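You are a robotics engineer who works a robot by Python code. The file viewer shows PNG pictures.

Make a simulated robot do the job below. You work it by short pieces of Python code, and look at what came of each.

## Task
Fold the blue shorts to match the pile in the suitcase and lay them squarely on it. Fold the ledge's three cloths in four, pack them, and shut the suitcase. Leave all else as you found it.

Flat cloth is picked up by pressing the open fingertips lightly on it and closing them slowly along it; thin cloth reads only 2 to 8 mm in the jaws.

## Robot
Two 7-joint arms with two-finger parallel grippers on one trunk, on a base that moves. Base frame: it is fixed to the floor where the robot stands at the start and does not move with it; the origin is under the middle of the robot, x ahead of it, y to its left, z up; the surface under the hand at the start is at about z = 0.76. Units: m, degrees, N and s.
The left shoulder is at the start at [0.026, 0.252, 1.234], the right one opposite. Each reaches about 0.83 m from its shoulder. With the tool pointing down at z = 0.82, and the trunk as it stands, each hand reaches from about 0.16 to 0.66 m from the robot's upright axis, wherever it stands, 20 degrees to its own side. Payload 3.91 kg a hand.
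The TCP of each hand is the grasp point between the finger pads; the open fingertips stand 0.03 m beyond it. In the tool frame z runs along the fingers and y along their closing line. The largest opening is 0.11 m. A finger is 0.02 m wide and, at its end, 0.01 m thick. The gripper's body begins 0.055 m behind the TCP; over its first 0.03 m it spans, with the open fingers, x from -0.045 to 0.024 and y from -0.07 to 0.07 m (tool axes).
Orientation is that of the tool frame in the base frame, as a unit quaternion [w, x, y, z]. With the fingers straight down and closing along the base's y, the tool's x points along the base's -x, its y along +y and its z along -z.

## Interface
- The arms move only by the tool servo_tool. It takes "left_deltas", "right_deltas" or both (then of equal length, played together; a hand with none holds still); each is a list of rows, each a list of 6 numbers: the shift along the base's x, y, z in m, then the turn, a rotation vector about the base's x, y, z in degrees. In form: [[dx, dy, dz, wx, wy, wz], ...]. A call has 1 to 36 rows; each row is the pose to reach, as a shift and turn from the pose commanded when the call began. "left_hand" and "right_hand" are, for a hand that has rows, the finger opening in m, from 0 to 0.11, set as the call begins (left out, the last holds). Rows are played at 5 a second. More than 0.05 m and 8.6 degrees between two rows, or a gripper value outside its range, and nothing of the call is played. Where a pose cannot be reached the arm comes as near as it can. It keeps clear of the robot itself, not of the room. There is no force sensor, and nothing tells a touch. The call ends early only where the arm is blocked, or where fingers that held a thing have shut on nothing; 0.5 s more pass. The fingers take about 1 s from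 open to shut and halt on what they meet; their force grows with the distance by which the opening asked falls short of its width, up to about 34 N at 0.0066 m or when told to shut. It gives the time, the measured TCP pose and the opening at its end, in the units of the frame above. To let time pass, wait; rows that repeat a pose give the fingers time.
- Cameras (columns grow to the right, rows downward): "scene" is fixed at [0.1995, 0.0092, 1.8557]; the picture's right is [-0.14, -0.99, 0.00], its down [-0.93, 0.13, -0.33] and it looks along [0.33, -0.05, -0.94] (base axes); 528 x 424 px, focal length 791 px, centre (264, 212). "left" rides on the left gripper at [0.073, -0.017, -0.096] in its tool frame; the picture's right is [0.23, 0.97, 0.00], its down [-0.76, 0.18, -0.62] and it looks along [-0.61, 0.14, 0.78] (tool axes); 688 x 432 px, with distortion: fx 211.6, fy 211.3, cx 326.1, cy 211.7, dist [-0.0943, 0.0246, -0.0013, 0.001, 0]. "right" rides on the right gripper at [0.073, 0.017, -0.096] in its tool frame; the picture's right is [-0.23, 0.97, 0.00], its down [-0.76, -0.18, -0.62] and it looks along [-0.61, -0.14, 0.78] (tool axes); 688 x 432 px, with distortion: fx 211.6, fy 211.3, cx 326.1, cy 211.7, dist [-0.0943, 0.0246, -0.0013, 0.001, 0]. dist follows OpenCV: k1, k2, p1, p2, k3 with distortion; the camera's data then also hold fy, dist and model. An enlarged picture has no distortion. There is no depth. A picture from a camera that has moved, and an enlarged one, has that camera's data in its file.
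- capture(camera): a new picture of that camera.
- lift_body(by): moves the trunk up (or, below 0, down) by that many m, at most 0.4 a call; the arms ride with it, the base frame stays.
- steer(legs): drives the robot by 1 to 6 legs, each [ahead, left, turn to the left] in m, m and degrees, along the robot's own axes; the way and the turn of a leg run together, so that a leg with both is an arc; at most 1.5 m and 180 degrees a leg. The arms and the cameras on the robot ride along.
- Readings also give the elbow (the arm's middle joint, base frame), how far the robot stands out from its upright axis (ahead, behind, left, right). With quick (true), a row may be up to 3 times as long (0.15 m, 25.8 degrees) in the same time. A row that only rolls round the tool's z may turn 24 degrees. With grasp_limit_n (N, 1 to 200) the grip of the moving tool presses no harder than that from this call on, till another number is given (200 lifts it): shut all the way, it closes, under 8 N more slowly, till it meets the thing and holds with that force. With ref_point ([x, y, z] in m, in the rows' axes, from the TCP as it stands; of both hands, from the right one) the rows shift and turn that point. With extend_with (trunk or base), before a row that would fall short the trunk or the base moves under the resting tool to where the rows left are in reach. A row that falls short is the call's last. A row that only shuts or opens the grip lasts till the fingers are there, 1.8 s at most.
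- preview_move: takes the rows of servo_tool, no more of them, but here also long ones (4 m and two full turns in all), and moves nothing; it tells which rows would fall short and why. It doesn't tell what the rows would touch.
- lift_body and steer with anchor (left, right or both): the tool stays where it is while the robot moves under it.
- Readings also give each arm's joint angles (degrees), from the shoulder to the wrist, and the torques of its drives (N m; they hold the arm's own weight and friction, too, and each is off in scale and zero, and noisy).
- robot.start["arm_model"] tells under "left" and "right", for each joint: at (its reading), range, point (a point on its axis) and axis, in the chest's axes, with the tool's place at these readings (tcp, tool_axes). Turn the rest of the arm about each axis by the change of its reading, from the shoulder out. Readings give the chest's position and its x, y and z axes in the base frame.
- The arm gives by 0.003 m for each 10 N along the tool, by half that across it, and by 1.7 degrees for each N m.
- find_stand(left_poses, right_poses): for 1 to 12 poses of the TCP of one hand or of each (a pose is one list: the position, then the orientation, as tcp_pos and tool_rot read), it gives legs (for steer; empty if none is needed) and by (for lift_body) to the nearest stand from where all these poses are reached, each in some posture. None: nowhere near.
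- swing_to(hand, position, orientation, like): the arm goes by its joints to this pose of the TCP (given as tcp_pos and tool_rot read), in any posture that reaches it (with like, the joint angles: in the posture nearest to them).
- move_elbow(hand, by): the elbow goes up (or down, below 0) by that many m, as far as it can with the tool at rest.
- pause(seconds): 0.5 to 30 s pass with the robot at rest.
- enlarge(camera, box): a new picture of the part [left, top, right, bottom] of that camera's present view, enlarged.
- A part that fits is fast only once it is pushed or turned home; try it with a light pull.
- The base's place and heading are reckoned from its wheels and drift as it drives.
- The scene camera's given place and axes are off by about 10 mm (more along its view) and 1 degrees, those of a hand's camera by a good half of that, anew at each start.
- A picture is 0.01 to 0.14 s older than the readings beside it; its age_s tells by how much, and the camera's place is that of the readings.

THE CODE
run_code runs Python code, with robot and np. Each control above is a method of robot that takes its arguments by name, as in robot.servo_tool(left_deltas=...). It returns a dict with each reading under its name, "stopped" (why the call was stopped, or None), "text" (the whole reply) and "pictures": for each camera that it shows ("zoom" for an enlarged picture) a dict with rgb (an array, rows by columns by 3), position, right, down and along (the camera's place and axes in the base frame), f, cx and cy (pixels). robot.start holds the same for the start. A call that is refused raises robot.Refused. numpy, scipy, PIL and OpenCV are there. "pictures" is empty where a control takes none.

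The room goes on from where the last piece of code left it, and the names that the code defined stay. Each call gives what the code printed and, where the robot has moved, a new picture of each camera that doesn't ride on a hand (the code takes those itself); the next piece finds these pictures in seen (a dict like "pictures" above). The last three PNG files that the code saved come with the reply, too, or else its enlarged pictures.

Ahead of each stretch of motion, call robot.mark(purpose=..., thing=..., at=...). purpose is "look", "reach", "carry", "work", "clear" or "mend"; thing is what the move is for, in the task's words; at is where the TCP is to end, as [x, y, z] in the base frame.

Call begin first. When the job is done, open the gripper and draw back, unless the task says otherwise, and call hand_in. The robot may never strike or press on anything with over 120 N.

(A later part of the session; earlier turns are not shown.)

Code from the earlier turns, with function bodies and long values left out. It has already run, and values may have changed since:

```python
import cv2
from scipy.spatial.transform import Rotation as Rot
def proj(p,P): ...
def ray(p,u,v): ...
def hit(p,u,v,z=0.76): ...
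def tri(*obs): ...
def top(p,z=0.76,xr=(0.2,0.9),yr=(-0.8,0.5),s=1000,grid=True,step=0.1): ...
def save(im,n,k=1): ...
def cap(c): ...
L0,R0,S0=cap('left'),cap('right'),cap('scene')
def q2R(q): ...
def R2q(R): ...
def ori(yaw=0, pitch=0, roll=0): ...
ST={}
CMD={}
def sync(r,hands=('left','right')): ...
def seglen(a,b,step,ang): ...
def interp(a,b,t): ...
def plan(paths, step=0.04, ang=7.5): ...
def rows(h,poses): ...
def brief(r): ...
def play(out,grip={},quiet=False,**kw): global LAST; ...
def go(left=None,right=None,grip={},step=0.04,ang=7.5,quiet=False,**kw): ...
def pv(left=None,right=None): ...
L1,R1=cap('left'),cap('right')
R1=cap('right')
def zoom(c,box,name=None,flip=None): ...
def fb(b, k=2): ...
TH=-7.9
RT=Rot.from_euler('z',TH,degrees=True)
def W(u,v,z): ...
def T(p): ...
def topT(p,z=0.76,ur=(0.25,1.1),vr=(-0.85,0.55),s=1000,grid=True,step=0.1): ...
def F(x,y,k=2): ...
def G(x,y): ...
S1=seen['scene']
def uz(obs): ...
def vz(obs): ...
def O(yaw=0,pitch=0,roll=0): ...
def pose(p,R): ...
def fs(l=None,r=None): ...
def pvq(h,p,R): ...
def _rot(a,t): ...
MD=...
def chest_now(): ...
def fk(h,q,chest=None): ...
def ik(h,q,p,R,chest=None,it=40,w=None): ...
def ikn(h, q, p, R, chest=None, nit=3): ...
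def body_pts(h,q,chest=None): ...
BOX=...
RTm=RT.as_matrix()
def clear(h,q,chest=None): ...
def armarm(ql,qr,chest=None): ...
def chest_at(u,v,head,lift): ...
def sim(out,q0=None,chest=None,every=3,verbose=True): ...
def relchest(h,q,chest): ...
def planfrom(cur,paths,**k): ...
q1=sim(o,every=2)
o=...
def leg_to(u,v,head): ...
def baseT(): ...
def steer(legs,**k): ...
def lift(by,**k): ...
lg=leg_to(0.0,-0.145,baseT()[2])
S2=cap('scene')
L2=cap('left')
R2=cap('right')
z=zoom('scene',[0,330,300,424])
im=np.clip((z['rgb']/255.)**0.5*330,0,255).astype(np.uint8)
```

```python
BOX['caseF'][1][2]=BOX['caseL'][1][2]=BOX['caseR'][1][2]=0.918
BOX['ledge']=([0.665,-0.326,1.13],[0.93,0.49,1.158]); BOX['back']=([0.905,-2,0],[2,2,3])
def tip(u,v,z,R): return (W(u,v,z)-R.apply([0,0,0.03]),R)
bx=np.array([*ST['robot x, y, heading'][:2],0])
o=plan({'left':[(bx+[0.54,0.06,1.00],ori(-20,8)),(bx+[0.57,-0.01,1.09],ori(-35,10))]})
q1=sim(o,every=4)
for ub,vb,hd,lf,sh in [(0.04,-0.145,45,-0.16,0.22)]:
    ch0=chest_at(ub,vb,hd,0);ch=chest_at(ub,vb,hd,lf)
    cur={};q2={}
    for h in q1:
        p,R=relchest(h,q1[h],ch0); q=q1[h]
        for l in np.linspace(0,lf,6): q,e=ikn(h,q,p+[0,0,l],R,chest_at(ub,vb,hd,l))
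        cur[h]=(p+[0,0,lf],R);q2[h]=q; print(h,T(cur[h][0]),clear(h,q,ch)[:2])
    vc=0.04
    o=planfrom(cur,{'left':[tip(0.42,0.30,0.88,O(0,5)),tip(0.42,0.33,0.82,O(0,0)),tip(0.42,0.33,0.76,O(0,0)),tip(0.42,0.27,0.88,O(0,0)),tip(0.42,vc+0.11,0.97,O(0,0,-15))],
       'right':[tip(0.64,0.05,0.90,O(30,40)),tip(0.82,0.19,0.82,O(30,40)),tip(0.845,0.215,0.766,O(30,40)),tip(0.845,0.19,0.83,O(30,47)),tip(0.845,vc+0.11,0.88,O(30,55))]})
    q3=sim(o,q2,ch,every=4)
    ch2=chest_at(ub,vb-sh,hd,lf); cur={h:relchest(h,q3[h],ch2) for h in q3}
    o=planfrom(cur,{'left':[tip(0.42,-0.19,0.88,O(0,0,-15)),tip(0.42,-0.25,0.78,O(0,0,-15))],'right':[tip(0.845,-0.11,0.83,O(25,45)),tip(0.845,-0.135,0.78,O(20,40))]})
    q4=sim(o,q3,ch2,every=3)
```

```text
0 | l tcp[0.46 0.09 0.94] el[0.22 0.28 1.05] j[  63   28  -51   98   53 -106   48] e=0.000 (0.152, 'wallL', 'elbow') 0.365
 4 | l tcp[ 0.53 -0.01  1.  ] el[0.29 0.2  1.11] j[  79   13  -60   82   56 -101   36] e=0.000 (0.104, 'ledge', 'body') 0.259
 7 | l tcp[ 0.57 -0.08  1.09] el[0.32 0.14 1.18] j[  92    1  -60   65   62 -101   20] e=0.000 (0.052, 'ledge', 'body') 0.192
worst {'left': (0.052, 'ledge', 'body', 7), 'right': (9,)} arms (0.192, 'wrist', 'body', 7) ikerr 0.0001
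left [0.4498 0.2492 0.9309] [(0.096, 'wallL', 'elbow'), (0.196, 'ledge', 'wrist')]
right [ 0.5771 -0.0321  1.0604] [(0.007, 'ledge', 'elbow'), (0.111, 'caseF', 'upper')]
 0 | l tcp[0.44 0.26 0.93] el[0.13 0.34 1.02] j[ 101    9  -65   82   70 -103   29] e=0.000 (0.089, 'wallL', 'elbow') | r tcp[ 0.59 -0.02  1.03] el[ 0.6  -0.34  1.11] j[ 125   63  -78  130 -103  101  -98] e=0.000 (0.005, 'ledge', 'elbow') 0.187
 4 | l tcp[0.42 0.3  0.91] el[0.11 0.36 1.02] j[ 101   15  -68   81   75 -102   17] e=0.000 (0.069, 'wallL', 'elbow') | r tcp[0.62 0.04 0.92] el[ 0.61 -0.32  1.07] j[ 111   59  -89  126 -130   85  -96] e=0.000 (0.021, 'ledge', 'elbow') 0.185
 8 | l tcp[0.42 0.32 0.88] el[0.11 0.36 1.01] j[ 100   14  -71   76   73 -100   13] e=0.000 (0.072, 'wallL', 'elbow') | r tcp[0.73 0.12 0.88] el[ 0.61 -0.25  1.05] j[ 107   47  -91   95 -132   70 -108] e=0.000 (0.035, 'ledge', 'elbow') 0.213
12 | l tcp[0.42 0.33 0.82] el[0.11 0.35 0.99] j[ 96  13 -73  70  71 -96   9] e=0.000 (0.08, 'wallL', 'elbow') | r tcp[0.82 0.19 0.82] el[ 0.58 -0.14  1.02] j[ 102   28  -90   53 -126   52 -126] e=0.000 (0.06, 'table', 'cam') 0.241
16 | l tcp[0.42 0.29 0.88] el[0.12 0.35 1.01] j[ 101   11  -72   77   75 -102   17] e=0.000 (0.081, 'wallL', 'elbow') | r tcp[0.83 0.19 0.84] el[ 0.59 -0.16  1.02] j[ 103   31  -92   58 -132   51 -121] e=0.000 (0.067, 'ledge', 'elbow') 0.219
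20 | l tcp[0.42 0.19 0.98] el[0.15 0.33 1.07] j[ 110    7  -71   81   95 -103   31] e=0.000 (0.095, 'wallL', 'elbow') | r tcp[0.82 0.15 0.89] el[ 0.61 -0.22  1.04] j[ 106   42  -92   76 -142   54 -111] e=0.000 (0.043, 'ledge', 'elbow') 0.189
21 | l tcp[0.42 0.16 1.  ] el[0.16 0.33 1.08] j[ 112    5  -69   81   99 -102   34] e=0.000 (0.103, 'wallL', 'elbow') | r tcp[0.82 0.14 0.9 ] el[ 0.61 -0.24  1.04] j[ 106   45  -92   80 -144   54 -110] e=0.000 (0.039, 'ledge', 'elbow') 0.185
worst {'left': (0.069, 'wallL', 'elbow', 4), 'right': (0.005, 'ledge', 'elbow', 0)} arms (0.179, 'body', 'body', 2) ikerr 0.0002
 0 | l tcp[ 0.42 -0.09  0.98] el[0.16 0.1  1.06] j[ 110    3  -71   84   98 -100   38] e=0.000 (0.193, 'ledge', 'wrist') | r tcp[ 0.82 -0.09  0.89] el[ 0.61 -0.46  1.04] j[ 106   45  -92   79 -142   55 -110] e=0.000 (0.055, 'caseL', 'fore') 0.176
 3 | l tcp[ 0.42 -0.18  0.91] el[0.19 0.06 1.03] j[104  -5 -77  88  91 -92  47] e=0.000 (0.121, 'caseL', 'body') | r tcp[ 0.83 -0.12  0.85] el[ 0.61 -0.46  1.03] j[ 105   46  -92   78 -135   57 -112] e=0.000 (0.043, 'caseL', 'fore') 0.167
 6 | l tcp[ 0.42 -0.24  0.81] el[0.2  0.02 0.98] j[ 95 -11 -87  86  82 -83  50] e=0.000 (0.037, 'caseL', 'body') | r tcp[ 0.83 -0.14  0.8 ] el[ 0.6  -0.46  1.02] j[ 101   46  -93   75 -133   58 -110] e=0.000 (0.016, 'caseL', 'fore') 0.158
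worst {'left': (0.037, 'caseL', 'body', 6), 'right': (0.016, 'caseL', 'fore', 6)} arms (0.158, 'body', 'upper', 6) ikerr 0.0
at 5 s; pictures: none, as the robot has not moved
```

```python
def trial(ub,vb,hd,lf,sh,verbose=False,pre=None):
    o=plan(pre); q1=sim(o,verbose=False)
    b0=baseT(); 
    worst=(9,)
    for t in np.linspace(0,1,8):
        c=chest_at(b0[0]+(ub-b0[0])*t,b0[1]+(vb-b0[1])*t,b0[2]+(hd-b0[2])*t,0)
        for h in q1: worst=min(worst,clear(h,q1[h],c)[0]+(h,round(t,2)))
    print('turn',worst)
    ch0=chest_at(ub,vb,hd,0);ch=chest_at(ub,vb,hd,lf)
    cur={};q2={}
    for h in q1:
        p,R=relchest(h,q1[h],ch0); q=q1[h]; w=(9,)
        for l in np.linspace(0,lf,6):
            q,e=ikn(h,q,p+[0,0,l],R,chest_at(ub,vb,hd,l)); w=min(w,clear(h,q,chest_at(ub,vb,hd,l))[0])
        cur[h]=(p+[0,0,lf],R);q2[h]=q; print(' lift',h,T(cur[h][0]),w)
    vc=0.04
    o=planfrom(cur,{'left':[tip(0.42,0.30,0.86,O(0,5)),tip(0.42,0.33,0.82,O(0,0)),tip(0.42,0.33,0.76,O(0,0)),tip(0.42,0.27,0.88,O(0,0)),tip(0.42,vc+sh/2,0.97,O(0,0,-15))],
       'right':[tip(0.70,0.08,0.87,O(30,40)),tip(0.82,0.19,0.82,O(30,40)),tip(0.845,0.215,0.766,O(30,40)),tip(0.845,0.19,0.83,O(30,45)),tip(0.845,vc+sh/2,0.88,O(25,52))]})
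    q3=sim(o,q2,ch,every=4,verbose=verbose)
    ch2=chest_at(ub,vb-sh,hd,lf); cur={h:relchest(h,q3[h],ch2) for h in q3}
    o=planfrom(cur,{'left':[tip(0.42,-0.19,0.88,O(0,0,-15)),tip(0.42,-0.25,0.78,O(0,0,-15))],'right':[tip(0.845,-0.11,0.83,O(15,40)),tip(0.845,-0.135,0.78,O(10,30))]})
    q4=sim(o,q3,ch2,every=3,verbose=verbose)
pre={'left':[(bx+[0.53,0.10,0.99],ori(-15,5)),(bx+[0.56,0.05,1.05],ori(-30,8))],'right':[(bx+[0.50,-0.26,1.13],ori(-12,30)),(bx+[0.56,-0.21,1.04],ori(-5,30))]}
for a in [(0.06,-0.12,35,-0.13,0.22),(0.08,-0.12,30,-0.12,0.22)]:
    print(a); trial(*a,pre=pre,verbose=a[2]==35)
```

```text
(0.06, -0.12, 35, -0.13, 0.22)
worst {'left': (0.069, 'ledge', 'body', 6), 'right': (0.079, 'ledge', 'body', 6)} arms (0.117, 'body', 'body', 6) ikerr 0.0002
turn (0.004, 'ledge', 'body', 'right', np.float64(1.0))
 lift left [0.4895 0.2406 0.9209] (0.065, 'wallL', 'elbow')
 lift right [0.6385 0.0274 0.9106] (0.004, 'ledge', 'body')
 0 | l tcp[0.47 0.26 0.91] el[0.17 0.38 1.01] j[  93   21  -65   93   69 -102   33] e=0.000 (0.046, 'wallL', 'elbow') | r tcp[0.65 0.04 0.9 ] el[ 0.59 -0.32  1.05] j[  98   45  -80  112 -130   83 -108] e=0.000 (0.045, 'ledge', 'elbow') 0.143
 4 | l tcp[0.42 0.31 0.87] el[0.12 0.41 1.  ] j[  89   31  -66   96   71 -101   24] e=0.000 (0.018, 'wallL', 'elbow') | r tcp[0.73 0.11 0.87] el[ 0.59 -0.25  1.03] j[  96   34  -82   88 -138   70 -114] e=0.000 (0.06, 'ledge', 'elbow') 0.217
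 8 | l tcp[0.42 0.33 0.82] el[0.12 0.4  0.98] j[ 86  30 -69  90  68 -97  19] e=0.000 (0.024, 'wallL', 'elbow') | r tcp[0.82 0.19 0.82] el[ 0.54 -0.12  1.01] j[  95   10  -81   38 -131   49 -136] e=0.000 (0.06, 'table', 'cam') 0.241
12 | l tcp[0.42 0.29 0.88] el[0.14 0.4  1.01] j[  92   28  -69   96   74 -103   28] e=0.000 (0.026, 'wallL', 'elbow') | r tcp[0.83 0.19 0.84] el[ 0.56 -0.14  1.02] j[  97   14  -83   43 -134   48 -131] e=0.000 (0.069, 'back', 'body') 0.222
16 | l tcp[0.42 0.19 0.98] el[0.18 0.39 1.06] j[ 102   22  -68  100   93 -102   43] e=0.000 (0.039, 'wallL', 'elbow') | r tcp[0.82 0.15 0.89] el[ 0.58 -0.2   1.04] j[  99   25  -84   64 -144   56 -116] e=0.000 (0.057, 'ledge', 'motor') 0.182
17 | l tcp[0.42 0.16 1.  ] el[0.19 0.38 1.07] j[ 103   19  -66  100   97 -101   47] e=0.000 (0.048, 'wallL', 'elbow') | r tcp[0.82 0.14 0.9 ] el[ 0.59 -0.21  1.04] j[  99   27  -84   69 -146   58 -113] e=0.000 (0.051, 'ledge', 'motor') 0.175
worst {'left': (0.017, 'wallL', 'elbow', 2), 'right': (0.034, 'table', 'cam', 9)} arms (0.143, 'body', 'body', 0) ikerr 0.0055
 0 | l tcp[ 0.42 -0.09  0.98] el[0.2  0.15 1.06] j[102  16 -68 102  95 -99  50] e=0.000 (0.193, 'ledge', 'wrist') | r tcp[ 0.82 -0.09  0.89] el[ 0.58 -0.43  1.04] j[  99   27  -84   67 -144   60 -113] e=0.000 (0.053, 'ledge', 'motor') 0.168
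 3 | l tcp[ 0.42 -0.18  0.91] el[0.23 0.1  1.02] j[ 96   7 -76 103  86 -92  59] e=0.000 (0.121, 'caseL', 'body') | r tcp[ 0.83 -0.11  0.85] el[ 0.58 -0.43  1.03] j[  98   26  -83   62 -137   65 -114] e=0.000 (0.049, 'caseL', 'fore') 0.148
 6 | l tcp[ 0.42 -0.24  0.81] el[0.24 0.06 0.97] j[ 87   0 -86  97  74 -84  60] e=0.000 (0.037, 'caseL', 'body') | r tcp[ 0.83 -0.14  0.81] el[ 0.57 -0.41  1.02] j[  95   23  -81   52 -129   66 -119] e=0.000 (0.031, 'caseL', 'fore') 0.132
worst {'left': (0.037, 'caseL', 'body', 6), 'right': (0.031, 'caseL', 'fore', 6)} arms (0.132, 'body', 'upper', 6) ikerr 0.0
(0.08, -0.12, 30, -0.12, 0.22)
worst {'left': (0.069, 'ledge', 'body', 6), 'right': (0.079, 'ledge', 'body', 6)} arms (0.117, 'body', 'body', 6) ikerr 0.0002
turn (-0.019, 'ledge', 'body', 'right', np.float64(1.0))
 lift left [0.5393 0.2018 0.9309] (0.081, 'wallL', 'elbow')
 lift right [ 0.6691 -0.0235  0.9206] (-0.019, 'ledge', 'body')
worst {'left': (-0.002, 'wallL', 'elbow', 4), 'right': (0.035, 'table', 'cam', 11)} arms (0.129, 'body', 'elbow', 19) ikerr 0.0611
worst {'left': (0.037, 'caseL', 'body', 6), 'right': (0.041, 'caseL', 'elbow', 6)} arms (0.03, 'body', 'elbow', 3) ikerr 0.0444
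at 5 s; pictures: none, as the robot has not moved
```

```python
pre={'left':[(bx+[0.53,0.10,1.00],ori(-15,5)),(bx+[0.56,0.05,1.08],ori(-30,8))],'right':[(bx+[0.50,-0.26,1.15],ori(-12,30)),(bx+[0.54,-0.20,1.08],ori(-5,28))]}
for a in [(0.02,-0.115,42,-0.19,0.24),(0.03,-0.125,40,-0.19,0.24),(0.04,-0.135,40,-0.18,0.22)]:
    print(a); trial(*a,pre=pre)
```

```text
(0.02, -0.115, 42, -0.19, 0.24)
worst {'left': (0.069, 'ledge', 'body', 6), 'right': (0.08, 'wallR', 'elbow', 0)} arms (0.108, 'body', 'body', 6) ikerr 0.0001
turn (0.062, 'ledge', 'body', 'right', np.float64(0.57))
 lift left [0.4024 0.2952 0.8909] (0.027, 'wallL', 'elbow')
 lift right [0.5546 0.0958 0.8906] (0.036, 'ledge', 'elbow')
worst {'left': (0.028, 'wallL', 'elbow', 0), 'right': (0.027, 'caseL', 'elbow', 3)} arms (0.13, 'body', 'body', 0) ikerr 0.0002
worst {'left': (0.037, 'caseL', 'body', 6), 'right': (0.009, 'caseL', 'fore', 6)} arms (0.111, 'body', 'upper', 6) ikerr 0.0
(0.03, -0.125, 40, -0.19, 0.24)
worst {'left': (0.069, 'ledge', 'body', 6), 'right': (0.08, 'wallR', 'elbow', 0)} arms (0.108, 'body', 'body', 6) ikerr 0.0001
turn (0.054, 'ledge', 'body', 'right', np.float64(0.71))
 lift left [0.4265 0.2716 0.8909] (0.04, 'wallL', 'elbow')
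 lift right [0.5716 0.0671 0.8906] (0.031, 'ledge', 'elbow')
worst {'left': (0.029, 'wallL', 'elbow', 2), 'right': (0.025, 'caseL', 'elbow', 2)} arms (0.137, 'body', 'body', 0) ikerr 0.0002
worst {'left': (0.037, 'caseL', 'body', 6), 'right': (0.009, 'caseL', 'fore', 6)} arms (0.115, 'body', 'upper', 6) ikerr 0.0
(0.04, -0.135, 40, -0.18, 0.22)
worst {'left': (0.069, 'ledge', 'body', 6), 'right': (0.08, 'wallR', 'elbow', 0)} arms (0.108, 'body', 'body', 6) ikerr 0.0001
turn (0.047, 'ledge', 'body', 'right', np.float64(0.71))
 lift left [0.4365 0.2616 0.9009] (0.053, 'wallL', 'elbow')
 lift right [0.5816 0.0571 0.9006] (0.02, 'ledge', 'elbow')
worst {'left': (0.035, 'wallL', 'elbow', 2), 'right': (0.031, 'caseL', 'elbow', 2)} arms (0.137, 'body', 'body', 0) ikerr 0.0002
worst {'left': (0.037, 'caseL', 'body', 6), 'right': (0.011, 'caseL', 'fore', 6)} arms (0.124, 'body', 'upper', 6) ikerr 0.0
at 5 s; pictures: none, as the robot has not moved
```

```python
pre={'left':[(bx+[0.53,0.13,1.00],ori(-15,5)),(bx+[0.56,0.10,1.08],ori(-30,8))],'right':[(bx+[0.50,-0.24,1.16],ori(-12,30)),(bx+[0.54,-0.16,1.10],ori(-5,28))]}
o=plan(pre); qp=sim(o,verbose=False)
r=play(o,grip={'left':0.05,'right':0.05})
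print(qp)
L3=cap('left');R3=cap('right')
if not r['stopped']: r=lift(-0.18)
```

```text
worst {'left': (0.076, 'ledge', 'body', 5), 'right': (0.086, 'wallR', 'elbow', 0)} arms (0.118, 'body', 'body', 5) ikerr 0.0001
t=6.4 stop=None base=[-0.0187, -0.1441, -0.1] trunk=[-0.486, 0.028] chest=[-0.0104, -0.1449, 1.2383]
  left: tcp=[0.5404, -0.0456, 1.0805] q=[0.069, 0.258, 0.963, -0.017] w=0.0496 elbow=[0.327, 0.189, 1.1691] j=[89.7, 18.6, -61.3, 80.3, 68.0, -103.4, 23.8] tq=[15.96, -1.89, 5.1, 2.33, 0.04, 0.12, -0.15]
  right: tcp=[0.5208, -0.3058, 1.0997] q=[0.241, 0.044, 0.97, -0.01] w=0.0502 elbow=[0.2951, -0.5702, 1.217] j=[99.3, 36.2, -78.4, 105.5, -117.9, 91.0, -108.5] tq=[13.66, -1.36, 6.57, 0.72, -0.87, -0.2, 0.16]
{'left': array([  90.0936,   18.6194,  -61.6206,   79.9472,   68.4351, -103.2052,
         23.6955]), 'right': array([ 100.1468,   36.361 ,  -79.3136,  105.4974, -117.4276,   90.4439,
       -108.355 ])}
t=9.1 stop=None base=[-0.0187, -0.1441, -0.1] trunk=[-0.306, 0.208] chest=[0.0461, -0.145, 1.0554]
  left: tcp=[0.541, -0.045, 0.9008] q=[0.068, 0.258, 0.964, -0.018] w=0.0496 elbow=[0.3682, 0.1901, 0.9362] j=[100.2, 18.2, -49.6, 94.6, 62.4, -115.2, 29.5] tq=[14.17, -0.87, 4.32, 2.85, -0.17, 0.11, -0.14]
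  right: tcp=[0.5216, -0.3058, 0.9208] q=[0.241, 0.044, 0.97, -0.01] w=0.0502 elbow=[0.3389, -0.581, 1.0081] j=[113.7, 38.4, -70.5, 117.1, -118.7, 100.0, -103.6] tq=[12.48, -2.22, 5.88, -0.12, -0.73, -0.16, 0.07]
[[0.8359, 0.0008, -0.5488], [-0.0009, 1.0, 0.0], [0.5488, 0.0005, 0.8359]] [0.6, 0.32, 0.41, 0.51]
at 9 s; pictures: scene
```

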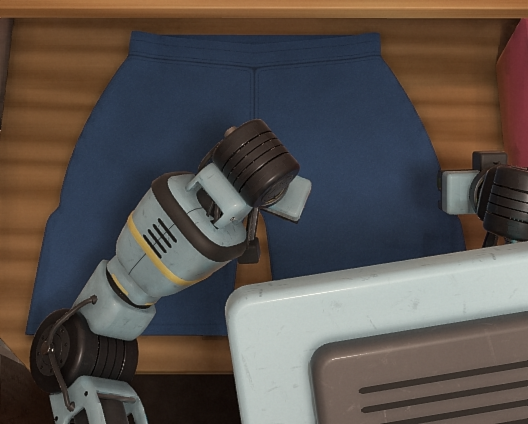

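```python
TRK=[(0,0.0088,13.8,1.2384),(0.18,0.0648,33.3,1.0554)]
def chest_at(u,v,head,lift):
    a=np.array(sorted(TRK)); xs,pit,z=[np.interp(-lift,a[:,0],a[:,k]) for k in(1,2,3)]
    Rz=Rot.from_euler('z',head+TH,degrees=True)
    return (W(u,v,0)+Rz.apply([xs,0,z]),(Rz*Rot.from_euler('y',pit,degrees=True)).as_matrix())
def qnow(): return {h:np.array(ST[h+'_joint angles']) for h in('left','right')}
def liftnow(): return 0.028-ST['trunk travel left (down, up)'][1]
def simdrive(ub,vb,hd,q1=None,lf=None,b0=None):
    q1=q1 or qnow(); b0=baseT() if b0 is None else b0; lf=liftnow() if lf is None else lf; worst={h:(9,) for h in q1}
    for t in np.linspace(0,1,11):
        c=chest_at(b0[0]+(ub-b0[0])*t,b0[1]+(vb-b0[1])*t,b0[2]+(hd-b0[2])*t,lf)
        for h in q1: worst[h]=min(worst[h],clear(h,q1[h],c)[0]+(round(float(t),2),))
    cur={h:relchest(h,q1[h],c) for h in q1}
    print('drive',worst,{h:T(cur[h][0]) for h in cur}); return c,cur
for ub,vb,hd,sh in [(0.04,-0.135,40,0.22),(0.04,-0.15,42,0.20)]:
    ch,cur=simdrive(ub,vb,hd); vc=0.04
    o=planfrom(cur,{'left':[tip(0.42,0.315,0.85,O(0,0)),tip(0.42,0.33,0.82,O(0,0)),tip(0.42,0.33,0.76,O(0,0)),tip(0.42,0.27,0.88,O(0,0)),tip(0.42,vc+sh/2,0.97,O(0,0,-15))],
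       'right':[tip(0.72,0.14,0.86,O(30,35)),tip(0.82,0.19,0.82,O(30,40)),tip(0.845,0.215,0.766,O(30,40)),tip(0.845,0.19,0.83,O(30,45)),tip(0.845,vc+sh/2,0.88,O(25,52))]})
    q3=sim(o,qnow(),ch,every=4)
    ch2=chest_at(ub,vb-sh,hd,-0.18); cur={h:relchest(h,q3[h],ch2) for h in q3}
    o=planfrom(cur,{'left':[tip(0.42,-0.19,0.88,O(0,0,-15)),tip(0.42,-0.25,0.78,O(0,0,-15))],'right':[tip(0.845,-0.11,0.83,O(15,35)),tip(0.845,-0.135,0.78,O(10,22))]})
    q4=sim(o,q3,ch2,every=3)
```

```text
drive {'left': (0.059, 'wallL', 'elbow', 1.0), 'right': (0.024, 'caseF', 'elbow', 0.0)} {'left': array([0.405 , 0.301 , 0.9005]), 'right': array([0.5579, 0.0886, 0.9212])}
 0 | l tcp[0.41 0.3  0.9 ] el[0.12 0.38 0.96] j[ 106   21  -58   92   70 -110   29] e=0.000 (0.047, 'wallL', 'elbow') | r tcp[0.59 0.1  0.91] el[ 0.59 -0.24  1.  ] j[ 113   39  -71  111 -122   96 -108] e=0.000 (0.057, 'caseL', 'elbow') 0.131
 4 | l tcp[0.42 0.32 0.87] el[0.12 0.39 1.  ] j[ 114   21  -72   82   79 -103   18] e=0.000 (0.043, 'wallL', 'elbow') | r tcp[0.74 0.15 0.87] el[ 0.59 -0.21  0.99] j[ 111   33  -74   81 -132   77 -122] e=0.000 (0.048, 'ledge', 'motor') 0.204
 8 | l tcp[0.42 0.33 0.79] el[0.12 0.38 0.96] j[107  22 -76  79  74 -95  15] e=0.000 (0.047, 'wallL', 'elbow') | r tcp[0.83 0.21 0.79] el[ 0.54 -0.1   0.97] j[ 109   13  -74   33 -131   51 -142] e=0.000 (0.033, 'table', 'cam') 0.243
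12 | l tcp[0.42 0.27 0.91] el[0.14 0.38 1.03] j[ 119   18  -74   86   85 -104   27] e=0.000 (0.051, 'wallL', 'elbow') | r tcp[0.83 0.18 0.85] el[ 0.57 -0.16  0.99] j[ 111   25  -75   56 -136   58 -132] e=0.000 (0.07, 'back', 'body') 0.214
16 | l tcp[0.42 0.16 1.  ] el[0.17 0.35 1.07] j[ 126   11  -70   86  104 -102   39] e=0.000 (0.078, 'wallL', 'elbow') | r tcp[0.82 0.14 0.9 ] el[ 0.59 -0.21  0.99] j[ 112   34  -75   73 -145   64 -120] e=0.000 (0.051, 'ledge', 'motor') 0.175
worst {'left': (0.042, 'wallL', 'elbow', 6), 'right': (0.033, 'table', 'cam', 8)} arms (0.131, 'body', 'body', 0) ikerr 0.0002
 0 | l tcp[ 0.42 -0.09  0.98] el[0.18 0.12 1.06] j[124   9 -71  89 102 -99  43] e=0.000 (0.193, 'ledge', 'wrist') | r tcp[ 0.82 -0.09  0.89] el[ 0.59 -0.43  0.99] j[ 112   34  -75   71 -141   67 -120] e=0.000 (0.033, 'caseL', 'fore') 0.171
 3 | l tcp[ 0.42 -0.18  0.91] el[0.21 0.09 1.03] j[119   1 -78  94  96 -91  53] e=0.000 (0.121, 'caseL', 'body') | r tcp[ 0.83 -0.11  0.85] el[ 0.59 -0.42  0.99] j[ 112   31  -74   62 -132   74 -123] e=0.000 (0.029, 'caseL', 'fore') 0.151
 6 | l tcp[ 0.42 -0.24  0.81] el[0.23 0.05 0.98] j[111  -6 -87  92  86 -82  56] e=0.000 (0.037, 'caseL', 'body') | r tcp[ 0.83 -0.14  0.81] el[ 0.58 -0.4   0.99] j[ 111   27  -72   47 -124   77 -130] e=0.000 (0.015, 'caseL', 'fore') 0.102
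worst {'left': (0.037, 'caseL', 'body', 6), 'right': (0.015, 'caseL', 'fore', 6)} arms (0.102, 'body', 'upper', 6) ikerr 0.0001
drive {'left': (0.072, 'wallL', 'elbow', 1.0), 'right': (0.024, 'caseF', 'elbow', 0.0)} {'left': array([0.3896, 0.2985, 0.9005]), 'right': array([0.5498, 0.0915, 0.9212])}
 0 | l tcp[0.4 0.3 0.9] el[0.1  0.37 0.96] j[ 106   20  -58   91   69 -110   28] e=0.000 (0.061, 'wallL', 'elbow') | r tcp[0.58 0.1  0.91] el[ 0.6  -0.24  1.01] j[ 113   39  -71  113 -122   97 -107] e=0.000 (0.059, 'caseL', 'upper') 0.129
 4 | l tcp[0.42 0.32 0.88] el[0.12 0.36 1.01] j[ 115   18  -72   77   78 -103   15] e=0.000 (0.065, 'wallL', 'elbow') | r tcp[0.71 0.13 0.88] el[ 0.6  -0.23  1.  ] j[ 112   37  -73   90 -130   83 -118] e=0.000 (0.052, 'ledge', 'motor') 0.187
 8 | l tcp[0.42 0.33 0.82] el[0.11 0.36 0.98] j[110  19 -75  75  75 -97  12] e=0.000 (0.065, 'wallL', 'elbow') | r tcp[0.82 0.19 0.82] el[ 0.56 -0.14  0.98] j[ 110   21  -75   47 -133   58 -135] e=0.000 (0.06, 'table', 'cam') 0.241
12 | l tcp[0.42 0.29 0.88] el[0.13 0.36 1.01] j[ 115   17  -74   81   80 -103   20] e=0.000 (0.069, 'wallL', 'elbow') | r tcp[0.83 0.19 0.84] el[ 0.57 -0.15  0.98] j[ 110   23  -75   51 -136   57 -133] e=0.000 (0.069, 'back', 'body') 0.222
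16 | l tcp[0.42 0.18 0.98] el[0.15 0.34 1.07] j[ 125   11  -72   84  100 -103   34] e=0.000 (0.089, 'wallL', 'elbow') | r tcp[0.82 0.14 0.89] el[ 0.59 -0.21  0.99] j[ 112   34  -75   70 -143   63 -121] e=0.000 (0.057, 'ledge', 'motor') 0.182
17 | l tcp[0.42 0.15 1.  ] el[0.16 0.33 1.07] j[ 127    9  -70   83  104 -102   37] e=0.000 (0.098, 'wallL', 'elbow') | r tcp[0.82 0.13 0.9 ] el[ 0.59 -0.23  0.99] j[ 112   37  -75   74 -145   65 -119] e=0.000 (0.051, 'ledge', 'motor') 0.175
worst {'left': (0.058, 'wallL', 'elbow', 1), 'right': (0.033, 'table', 'cam', 9)} arms (0.129, 'body', 'body', 0) ikerr 0.0002
 0 | l tcp[ 0.42 -0.08  0.98] el[0.17 0.12 1.06] j[125   7 -72  87 102 -99  41] e=0.000 (0.193, 'ledge', 'wrist') | r tcp[ 0.82 -0.08  0.89] el[ 0.59 -0.43  0.99] j[ 112   37  -75   73 -141   68 -119] e=0.000 (0.032, 'caseL', 'fore') 0.171
 3 | l tcp[ 0.42 -0.18  0.91] el[0.21 0.08 1.03] j[120  -2 -78  91  96 -91  52] e=0.000 (0.121, 'caseL', 'body') | r tcp[ 0.83 -0.11  0.85] el[ 0.59 -0.42  0.99] j[ 111   36  -73   67 -132   75 -122] e=0.000 (0.029, 'caseL', 'fore') 0.15
 6 | l tcp[ 0.42 -0.24  0.81] el[0.22 0.04 0.98] j[111  -9 -88  89  86 -82  55] e=0.000 (0.037, 'caseL', 'body') | r tcp[ 0.83 -0.14  0.81] el[ 0.59 -0.4   0.98] j[ 110   32  -72   53 -123   78 -128] e=0.000 (0.014, 'caseL', 'fore') 0.108
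worst {'left': (0.037, 'caseL', 'body', 6), 'right': (0.014, 'caseL', 'fore', 6)} arms (0.108, 'body', 'upper', 6) ikerr 0.0
at 9 s; pictures: none, as the robot has not moved
```

```python
lg=leg_to(0.04,-0.14,41); print(lg)
r=steer([lg])
L4=cap('left');R4=cap('right');S4=cap('scene')
save(topT(L4,0.762,ur=(0.3,0.95),vr=(-0.1,0.55),s=1200,step=0.05),'a');save(topT(R4,0.762,ur=(0.3,0.95),vr=(-0.3,0.55),s=1200,step=0.05),'b')
```

```text
[0.037978360609844615, -0.011322795974511343, 33.2]
t=11.3 stop=None base=[0.0232, -0.1444, 33.4] trunk=[-0.306, 0.208] chest=[0.075, -0.1093, 1.0553]
  left: tcp=[0.4338, 0.2462, 0.9006] q=[0.069, -0.03, 0.997, 0.002] w=0.0496 elbow=[0.1601, 0.3468, 0.936] j=[100.2, 18.2, -49.6, 94.6, 62.4, -115.2, 29.5] tq=[14.73, -1.77, 4.47, 3.36, -0.03, 0.05, -0.03]
  right: tcp=[0.561, 0.0176, 0.9205] q=[0.233, -0.236, 0.942, 0.06] w=0.0502 elbow=[0.5601, -0.312, 1.007] j=[113.6, 38.4, -70.6, 117.1, -118.7, 100.0, -103.6] tq=[12.12, -0.61, 6.62, 0.46, -0.8, -0.08, 0.1]
baseT [ 0.0428 -0.1398 41.3   ]
at 11 s; pictures: scene, a.png, b.png
```

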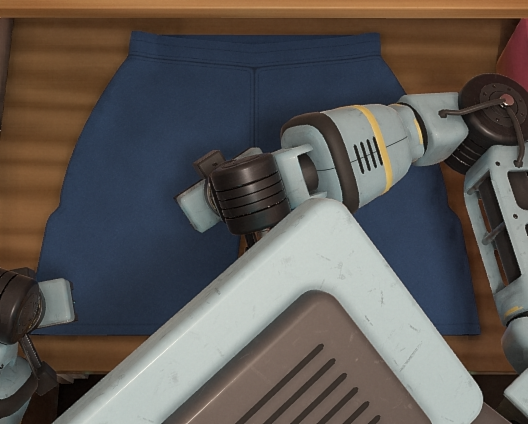

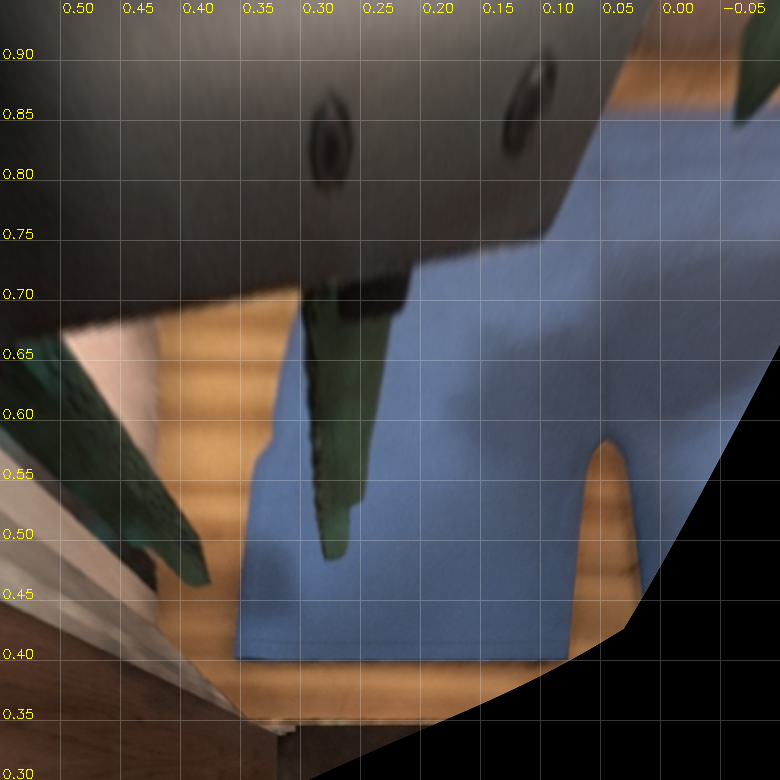

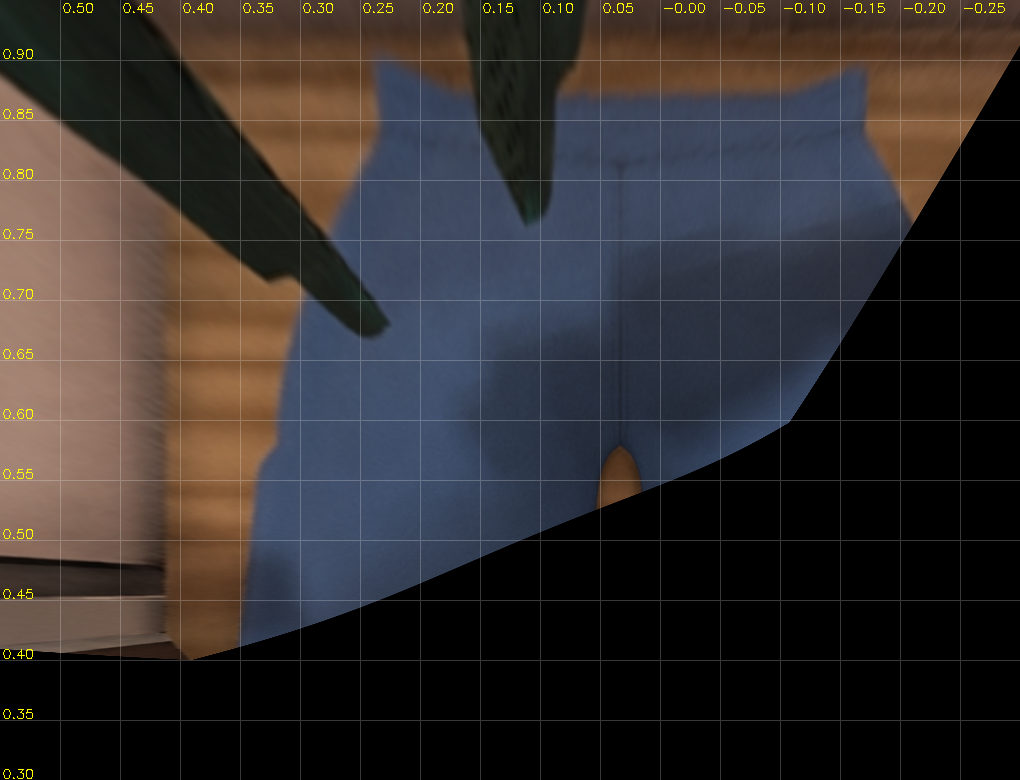

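```python
from scipy.spatial import cKDTree
from scipy.optimize import least_squares
from scipy import ndimage as ndi
def edgepts(p,k=4):
    im=p['rgb'].astype(np.float32); im=cv2.GaussianBlur(im,(0,0),0.6)
    R,Gc,B=im[...,0],im[...,1],im[...,2]
    f=(R-B)/(R+B+1); g=(Gc-(R+B)/2)/(R+B+1)
    blue=(f<-0.13)&(B>45)&(B>Gc*1.12); wood=(f>0.27)&(R>60)&(Gc>B*1.3)
    blue=ndi.binary_opening(blue,iterations=2); wood=ndi.binary_opening(wood,iterations=1)
    ok=ndi.binary_dilation(blue,iterations=3)&ndi.binary_dilation(wood,iterations=3)
    d=R-B; kb=cv2.GaussianBlur(ndi.binary_erosion(blue).astype(np.float32),(0,0),3); kw=cv2.GaussianBlur(ndi.binary_erosion(wood).astype(np.float32),(0,0),3)
    mb=cv2.GaussianBlur(d*ndi.binary_erosion(blue),(0,0),3)/(kb+1e-6); mw=cv2.GaussianBlur(d*ndi.binary_erosion(wood),(0,0),3)/(kw+1e-6)
    s=d-(mb+mw)/2; P=[]
    for ax in(0,1):
        a=s[:-1] if ax==0 else s[:,:-1]; b=s[1:] if ax==0 else s[:,1:]; o=ok[:-1] if ax==0 else ok[:,:-1]
        i,j=np.nonzero((a*b<0)&o&(np.abs(a-b)>6)); t=a[i,j]/(a[i,j]-b[i,j])
        P.append(np.c_[j+(t if ax==1 else 0),i+(t if ax==0 else 0)])
    return np.vstack(P)
def undist(p,uv):
    x=(uv[:,0]-p['cx'])/p['f']; y=(uv[:,1]-p['cy'])/p.get('fy',p['f'])
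    if p.get('dist') is not None:
        k1,k2,p1,p2,k3=p['dist']; x0,y0=x,y
        for _ in range(80):
            r2=x*x+y*y; g=1+k1*r2+k2*r2*r2
            x=0.5*x+0.5*(x0-2*p1*x*y-p2*(r2+2*x*x))/g; y=0.5*y+0.5*(y0-p1*(r2+2*y*y)-2*p2*x*y)/g
    return np.c_[x,y,np.ones_like(x)]
def camR(p): return Rot.from_matrix(np.c_[p['right'],p['down'],p['along']]).as_matrix()
def back(p,n,z,c=np.zeros(6),dp=np.zeros(3)):
    Rm=camR(p); o=np.array(p['position'])+Rm@c[:3]+dp; d=n@(Rm@Rot.from_rotvec(c[3:]).as_matrix()).T
    return o+d*((z-o[2])/d[:,2])[:,None]
pics=[('left',L0,0),('left',L1,0),('left',L2,1),('left',L3,1),('left',L4,2),('right',R0,0),('right',R1,0),('right',R2,1),('right',R3,1),('right',R4,2)]
def sel(p,lim=0.825):
    n=undist(p,edgepts(p)); X=back(p,n,0.762)@RTm; m=(X[:,0]<lim)&(X[:,0]>0.36)&(X[:,1]>-0.30)&(X[:,1]<0.39)
    return n[m]
tn=np.vstack([sel(S) for S in(S0,S1,S2)]); obs=[sel(p) for h,p,b in pics]; obs=[n[::max(1,len(n)//200)] for n in obs]
print(len(tn),[len(n) for n in obs])
def unpack(x): return x[0],dict(scene=x[1:7],left=x[7:13],right=x[13:19]),np.vstack([np.zeros(3),x[19:25].reshape(2,3)]),x[25:].reshape(-1,3)
BC=[np.array([0,0,0]),np.array([-0.0187,-0.144,0]),np.array([0.023,-0.144,0])]
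def allpts(x):
    z,c,bo,po=unpack(x); Tm=back(S0,tn,z,c['scene'])[:,:2]; out=[]
    for (h,p,b),n,d in zip(pics,obs,po):
        X=back(p,n,z,c[h],d)-BC[b]; th=bo[b,2]; X=X[:,:2]@np.array([[np.cos(th),np.sin(th)],[-np.sin(th),np.cos(th)]])+BC[b][:2]+bo[b,:2]; out.append(X)
    return Tm,out
x=np.r_[0.762,np.zeros(24),np.zeros(3*len(pics))]; x0=x.copy()
sig=np.r_[0.01,[0.01,0.01,0.02,0.017,0.017,0.017],[0.004]*3+[0.01]*3,[0.004]*3+[0.01]*3,[0.003,0.003,0.005]*2,[0.0015]*(3*len(pics))]
for it in range(6):
    Tm,out=allpts(x); tr=cKDTree(Tm); asc=[]
    for X in out:
        d,i=tr.query(X); nb=tr.query(Tm[i],k=14)[1]; Q=Tm[nb]-Tm[nb].mean(1,keepdims=True); nr=np.linalg.svd(Q)[2][:,1]
        asc.append((nb,nr,d<(0.025 if it<2 else 0.007)))
    def res(x):
        Tm,out=allpts(x); r=[(((X-Tm[nb].mean(1))*nr).sum(1)*m)/0.004 for X,(nb,nr,m) in zip(out,asc)]
        return np.r_[np.concatenate(r),(x-x0)/sig]
    s=least_squares(res,x,x_scale=sig,loss='soft_l1'); x=s.x
    print(it,np.sqrt(np.mean(s.fun[:-len(x)]**2))*4,'mm')
z,c,bo,po=unpack(x); print(z,c,bo,po,sep='\n')
Tm,out=allpts(x); print('template extents',(np.c_[Tm,Tm[:,0]*0]@RTm).min(0),(np.c_[Tm,Tm[:,0]*0]@RTm).max(0))
```

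```text
2835 [221, 220, 209, 205, 207, 212, 173, 101, 388, 238]
0 2.8831170634677274 mm
1 0.5747607920790974 mm
2 0.5209724578895233 mm
3 0.5207235906300163 mm
4 0.5207230619645826 mm
5 0.5207229391286494 mm
0.7614862315375798
{'scene': array([ 0.003 , -0.0089, -0.0034, -0.0189,  0.0052, -0.003 ]), 'left': array([ 0.0028, -0.0038, -0.0087, -0.0064, -0.0048,  0.0068]), 'right': array([ 0.0017, -0.0003,  0.0048,  0.0042, -0.0026,  0.0092])}
[[ 0.      0.      0.    ]
 [-0.     -0.     -0.0016]
 [-0.0004  0.0003  0.006 ]]
[[ 0.     -0.0002  0.0004]
 [-0.0001 -0.0002  0.0002]
 [-0.0006 -0.0001 -0.    ]
 [ 0.0006  0.0005 -0.0007]
 [-0.0002  0.0001  0.0002]
 [-0.      0.0011 -0.0001]
 [ 0.0001 -0.0005  0.0001]
 [-0.0001  0.0001 -0.0001]
 [ 0.0001 -0.0004 -0.0001]
 [ 0.0001 -0.      0.    ]]
template extents [ 0.3881 -0.2764  0.    ] [0.808  0.3591 0.    ]
at 11 s; pictures: none, as the robot has not moved
```

```python
CAL={k:v.copy() for k,v in c.items()}; ZT=0.7615
def fix(p,name):
    Rm=camR(p); cc=CAL[name]; R2=Rm@Rot.from_rotvec(cc[3:]).as_matrix(); q=dict(p)
    q['position']=np.array(p['position'])+Rm@cc[:3]; q['right'],q['down'],q['along']=R2.T; return q
def cap(c): 
    r=robot.capture(camera=c); p=fix(r['pictures'][c],c)
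    if c!='scene': p['tcp']=(np.array(ST[c+'_tcp_pos']),q2R(ST[c+'_tool_rot'])); p['w']=ST[c+'_grip_width']
    return p
def zoom(c,box,name=None,flip=None):
    r=robot.enlarge(camera=c,box=[int(b) for b in box]); p=fix(r['pictures']['zoom'],c)
    if name:
        im=p['rgb']
        if (flip is None and c!='scene') or flip: im=im[::-1,::-1]
        save(im,name)
    return p
def drawtips(p,h,k=1):
    im=cv2.resize(p['rgb'],None,fx=k,fy=k,interpolation=cv2.INTER_CUBIC); t=np.array(ST[h+'_tcp_pos']);R=q2R(ST[h+'_tool_rot']);w=ST[h+'_grip_width']
    for s in(-1,1):
        P=[t+R.apply([x,s*(w/2+y),0.03]) for x,y in[(-.01,0),(.01,0),(.01,.01),(-.01,.01)]]
        uv=(proj(p,np.array(P))+0.5)*k-0.5; cv2.polylines(im,[np.int32(uv*16)],True,(255,0,0),1,cv2.LINE_AA,4)
    return im
a=zoom('left',[230,130,430,260]); b=zoom('right',[210,130,410,260])
save(np.vstack([drawtips(a,'left')[::-1,::-1],drawtips(b,'right')[::-1,::-1]]),'a')
Sc=fix(S2,'scene')
for nm,uv in [('hemL',(26,334)),('hemR',(480,334.5)),('innerL',(229,334.5)),('innerR',(277.5,334.5)),('crotch',(254.3,207)),('waistL',(132,31)),('waistR',(380,33)),('bandL',(129,54)),('bandR',(381,55)),('waist mid back',(256,35)),('edge',(200,373))]:
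    print(nm,T(hit(Sc,*uv,ZT)))
R4c=fix(R4,'right');L4c=fix(L4,'left')
save(R4c['rgb'][::-1,::-1],'b',2)
```

```text
hemL [0.3915 0.3574 0.7615]
hemR [ 0.3887 -0.2754  0.7615]
innerL [0.3899 0.075  0.7615]
innerR [0.3896 0.0074 0.7615]
crotch [0.5774 0.0396 0.7615]
waistL [0.8724 0.2333 0.7615]
waistR [ 0.8685 -0.1599  0.7615]
bandL [0.8313 0.236  0.7615]
bandR [ 0.8291 -0.1595  0.7615]
waist mid back [0.8651 0.0368 0.7615]
edge [0.3371 0.1143 0.7615]
at 11 s; pictures: a.png, b.png
```

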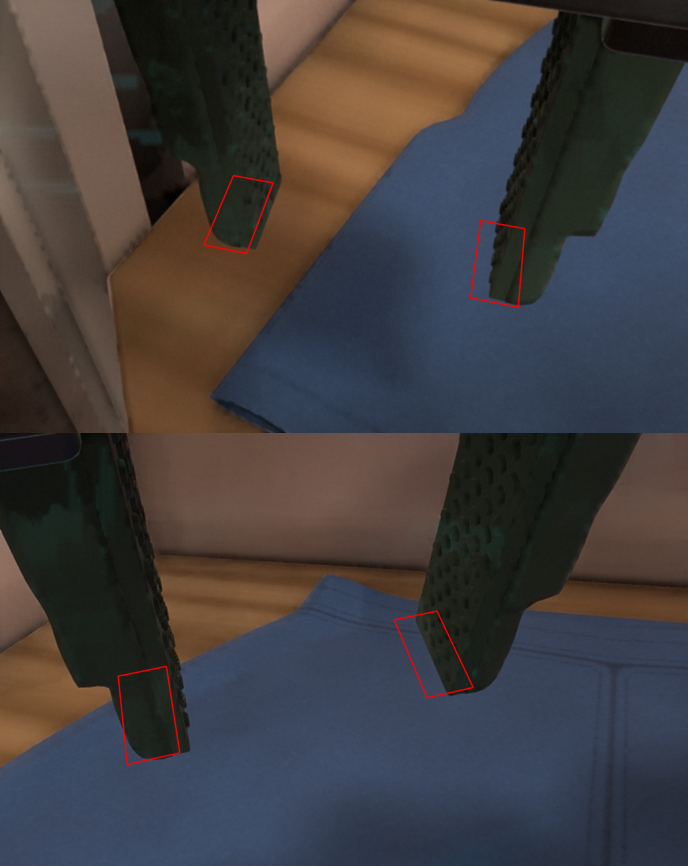

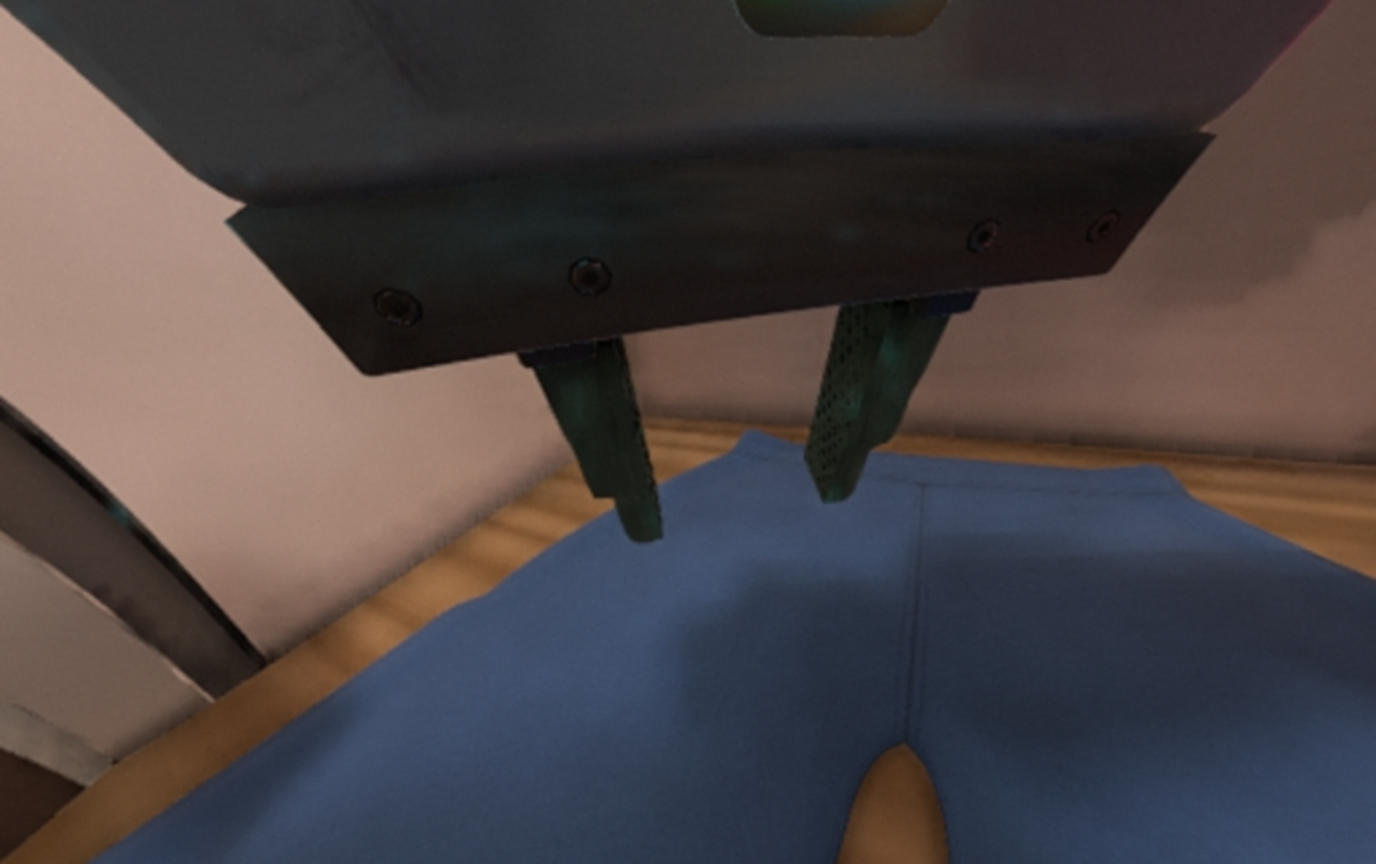

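```python
za=robot.enlarge(camera='left',box=[230,130,430,260])['pictures']['zoom']; zb=robot.enlarge(camera='right',box=[210,130,410,260])['pictures']['zoom']
print(za['rgb'].shape,zb['rgb'].shape)
def fl(p,x,y): H,W_=p['rgb'].shape[:2]; return (W_-1-x,H-1-y)
def toolpose(r,h): return np.array(r[h+'_tcp_pos']),q2R(r[h+'_tool_rot'])
wl,wr=ST['left_grip_width']/2,ST['right_grip_width']/2
FO=[('left',za,toolpose(ST,'left'),[((.01,wl,.03),fl(za,258,248)),((-.01,wl,.03),fl(za,281,177)),((.01,-wl,.03),fl(za,489,297))]),
('right',zb,toolpose(ST,'right'),[((.01,wr,.03),fl(zb,190,317)),((.01,-wr,.03),fl(zb,450,262)),((-.01,-wr,.03),fl(zb,418,179))]),
('left',L0,toolpose(robot.start,'left'),[((.01,-.055,.03),G(482,322)),((-.01,-.055,.03),G(481,365)),((.01,.055,.03),G(790,388)),((-.01,.055,.03),G(773,428))]),
('right',R0,toolpose(robot.start,'right'),[((.01,-.055,.03),G(470,380)),((-.01,-.055,.03),G(493,422)),((.01,.055,.03),G(812,307)),((-.01,.055,.03),G(812,353))])]
def fres(c):
    r=[]
    for h,p,(t,R),pts in FO:
        n=undist(p,np.array([uv for _,uv in pts],float)); Rm=camR(p); o=np.array(p['position'])+Rm@c[h][:3]; R2=Rm@Rot.from_rotvec(c[h][3:]).as_matrix()
        X=(np.array([t+R.apply(l) for l,_ in pts])-o)@R2; r.append(((X[:,:2]/X[:,2:]-n[:,:2])*X[:,2:]).ravel())
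    return np.concatenate(r)
print(fres(dict(left=np.zeros(6),right=np.zeros(6)))*1000)
sig[25:]=0.0025
for it in range(3):
    Tm,out=allpts(x); tr=cKDTree(Tm); asc=[]
    for X in out:
        d,i=tr.query(X); nb=tr.query(Tm[i],k=14)[1]; Q=Tm[nb]-Tm[nb].mean(1,keepdims=True); nr=np.linalg.svd(Q)[2][:,1]; asc.append((nb,nr,d<0.007))
    def res(x):
        Tm,out=allpts(x); r=[(((X-Tm[nb].mean(1))*nr).sum(1)*m)/0.005 for X,(nb,nr,m) in zip(out,asc)]
        return np.r_[np.concatenate(r),fres(unpack(x)[1])/0.0007,(x-x0)/sig]
    s=least_squares(res,x,x_scale=sig,loss='soft_l1'); x=s.x
z,c,bo,po=unpack(x); print(np.sqrt(np.mean(s.fun[:2000]**2))*5,z,c,bo,po,fres(c)*1000,sep='\n')
CAL={k:v.copy() for k,v in c.items()}; ZT=z
Sc=fix(S2,'scene')
for nm,uv in [('hemL',(26,334)),('hemR',(480,334.5)),('crotch',(254.3,207)),('waistL',(132,31)),('waistR',(380,33)),('edge',(200,373))]:
    print(nm,T(hit(Sc,*uv,ZT)))
```

```text
(433, 688, 3) (433, 688, 3)
[ 6.029  -4.8247  4.9578 -4.0976  4.6052 -4.8056  2.9722 -0.0237  7.3526
 -0.9057  7.5594 -2.634   2.905  -5.05    3.509  -1.7991  7.6368 -5.2502
  5.7018 -4.1629  7.9433 -2.2606  8.7717 -1.674   1.2216 -0.5833  1.3318
  2.2359]
0.535445703672316
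0.7572478608671908
{'scene': array([ 0.0003, -0.0064, -0.0015, -0.0161,  0.0045, -0.0083]), 'left': array([ 0.0053, -0.005 , -0.0045, -0.0066, -0.0013,  0.0017]), 'right': array([ 0.0045, -0.0016,  0.0093,  0.0049,  0.0014,  0.0061])}
[[ 0.      0.      0.    ]
 [ 0.0002  0.0004 -0.0018]
 [-0.0008 -0.0001  0.0057]]
[[-0.0001 -0.0004  0.0007]
 [-0.0004 -0.0004  0.0005]
 [-0.0004 -0.001   0.0003]
 [ 0.0007  0.0015 -0.0003]
 [-0.0007  0.0004 -0.0001]
 [ 0.0007 -0.0001  0.0004]
 [-0.0001  0.0008 -0.0002]
 [-0.0002  0.0005 -0.0001]
 [ 0.     -0.0006 -0.0002]
 [ 0.0001 -0.0004 -0.0009]]
[ 0.2943 -0.2543 -0.6019 -0.0465  0.3092  0.2027 -0.5676 -0.0075  0.3243
  0.1682  1.031  -0.3973 -0.464   0.2271  0.2297  2.969   1.1232 -0.9485
 -0.6229 -0.3473 -0.9404 -0.5755  0.4728  0.9861 -0.1791 -1.1984  0.0195
  2.6526]
hemL [0.3916 0.3605 0.7572]
hemR [ 0.3921 -0.2735  0.7572]
crotch [0.5797 0.0431 0.7572]
waistL [0.8748 0.2389 0.7572]
waistR [ 0.8732 -0.1556  0.7572]
edge [0.3383 0.1166 0.7572]
at 11 s; pictures: 080_zoom.png, 081_zoom.png
```

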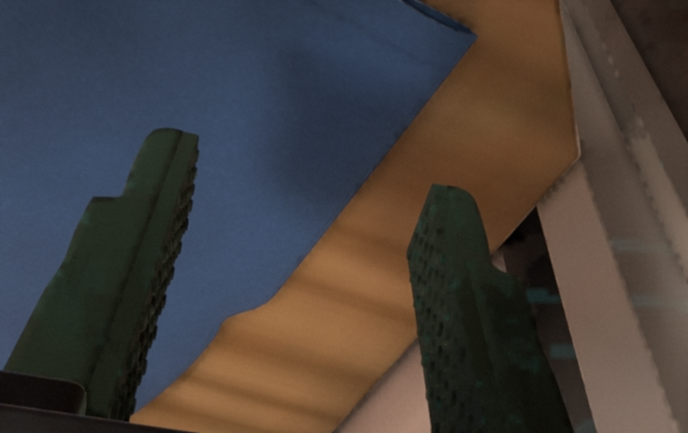

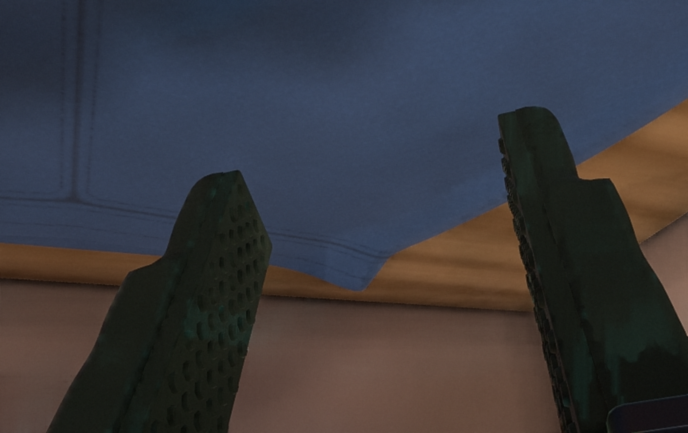

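```python
BOX['wallL2']=([0.41,0.42,0],[2,1,3]); BOX['table']=([0.338,-0.77,0.70],[0.93,0.44,0.755])
def low(u,v,z,R):
    # pose whose lowest fingertip edge (middle between the fingers) is at (u,v,z)
    xt=R.apply([1,0,0]); s=0.0 if abs(xt[2])<0.05 else -np.sign(xt[2])
    return (W(u,v,z)-R.apply([0.01*s,0,0.03]),R)
def lowT(h):
    p=np.array(ST[h+'_tcp_pos']);R=q2R(ST[h+'_tool_rot']); xt=R.apply([1,0,0]); s=0.0 if abs(xt[2])<0.05 else -np.sign(xt[2])
    return T(p+R.apply([0.01*s,0,0.03]))
def mark(purpose,thing,pose): robot.mark(purpose=purpose,thing=thing,at=[float(x) for x in pose[0]])
def hands(k=1,names=('left','right'),box=None):
    ims=[]; P={}
    for h in names:
        p=cap(h); P[h]=p; ims.append(p['rgb'][::-1,::-1])
    save(np.vstack(ims),'hands',k); return P
def zz(name='z',hs=('left','right'),box=(206,100,446,250)):
    P={h:zoom(h,box) for h in hs}; save(np.vstack([P[h]['rgb'][::-1,::-1] for h in hs]),name); return P
RL=O(0,0);RR=O(30,40)
o=plan({'left':[low(0.412,0.318,0.83,O(0,2)),low(0.415,0.327,0.80,RL),low(0.415,0.327,0.775,RL)],'right':[low(0.72,0.14,0.85,O(30,35)),low(0.825,0.198,0.81,RR),low(0.843,0.208,0.785,RR)]})
sim(o,verbose=False)
mark('reach','blue shorts',low(0.415,0.327,0.755,RL))
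r=play(o); print(lowT('left'),lowT('right'))
P=zz()
```

```text
worst {'left': (0.019, 'wallL2', 'body', 8), 'right': (0.047, 'ledge', 'motor', 5)} arms (0.131, 'body', 'body', 0) ikerr 0.0001
t=13.8 stop=None base=[0.0233, -0.1443, 33.4] trunk=[-0.306, 0.208] chest=[0.0752, -0.1094, 1.0556]
  left: tcp=[0.4561, 0.2668, 0.805] q=[0.001, 0.07, 0.998, 0.0] w=0.0496 elbow=[0.1621, 0.353, 0.9539] j=[105.1, 19.7, -70.1, 79.3, 70.5, -99.5, 13.4] tq=[15.35, -0.08, 5.05, 2.97, 0.07, -0.01, -0.11]
  right: tcp=[0.8528, 0.085, 0.8145] q=[0.334, -0.179, 0.923, 0.065] w=0.0502 elbow=[0.5329, -0.188, 0.9821] j=[110.8, 16.2, -74.4, 37.0, -130.7, 54.5, -140.8] tq=[17.33, -1.41, 3.59, 2.64, -0.7, -0.38, 0.11]
[0.4152 0.327  0.775 ] [0.843  0.2072 0.785 ]
at 14 s; pictures: scene, z.png
```

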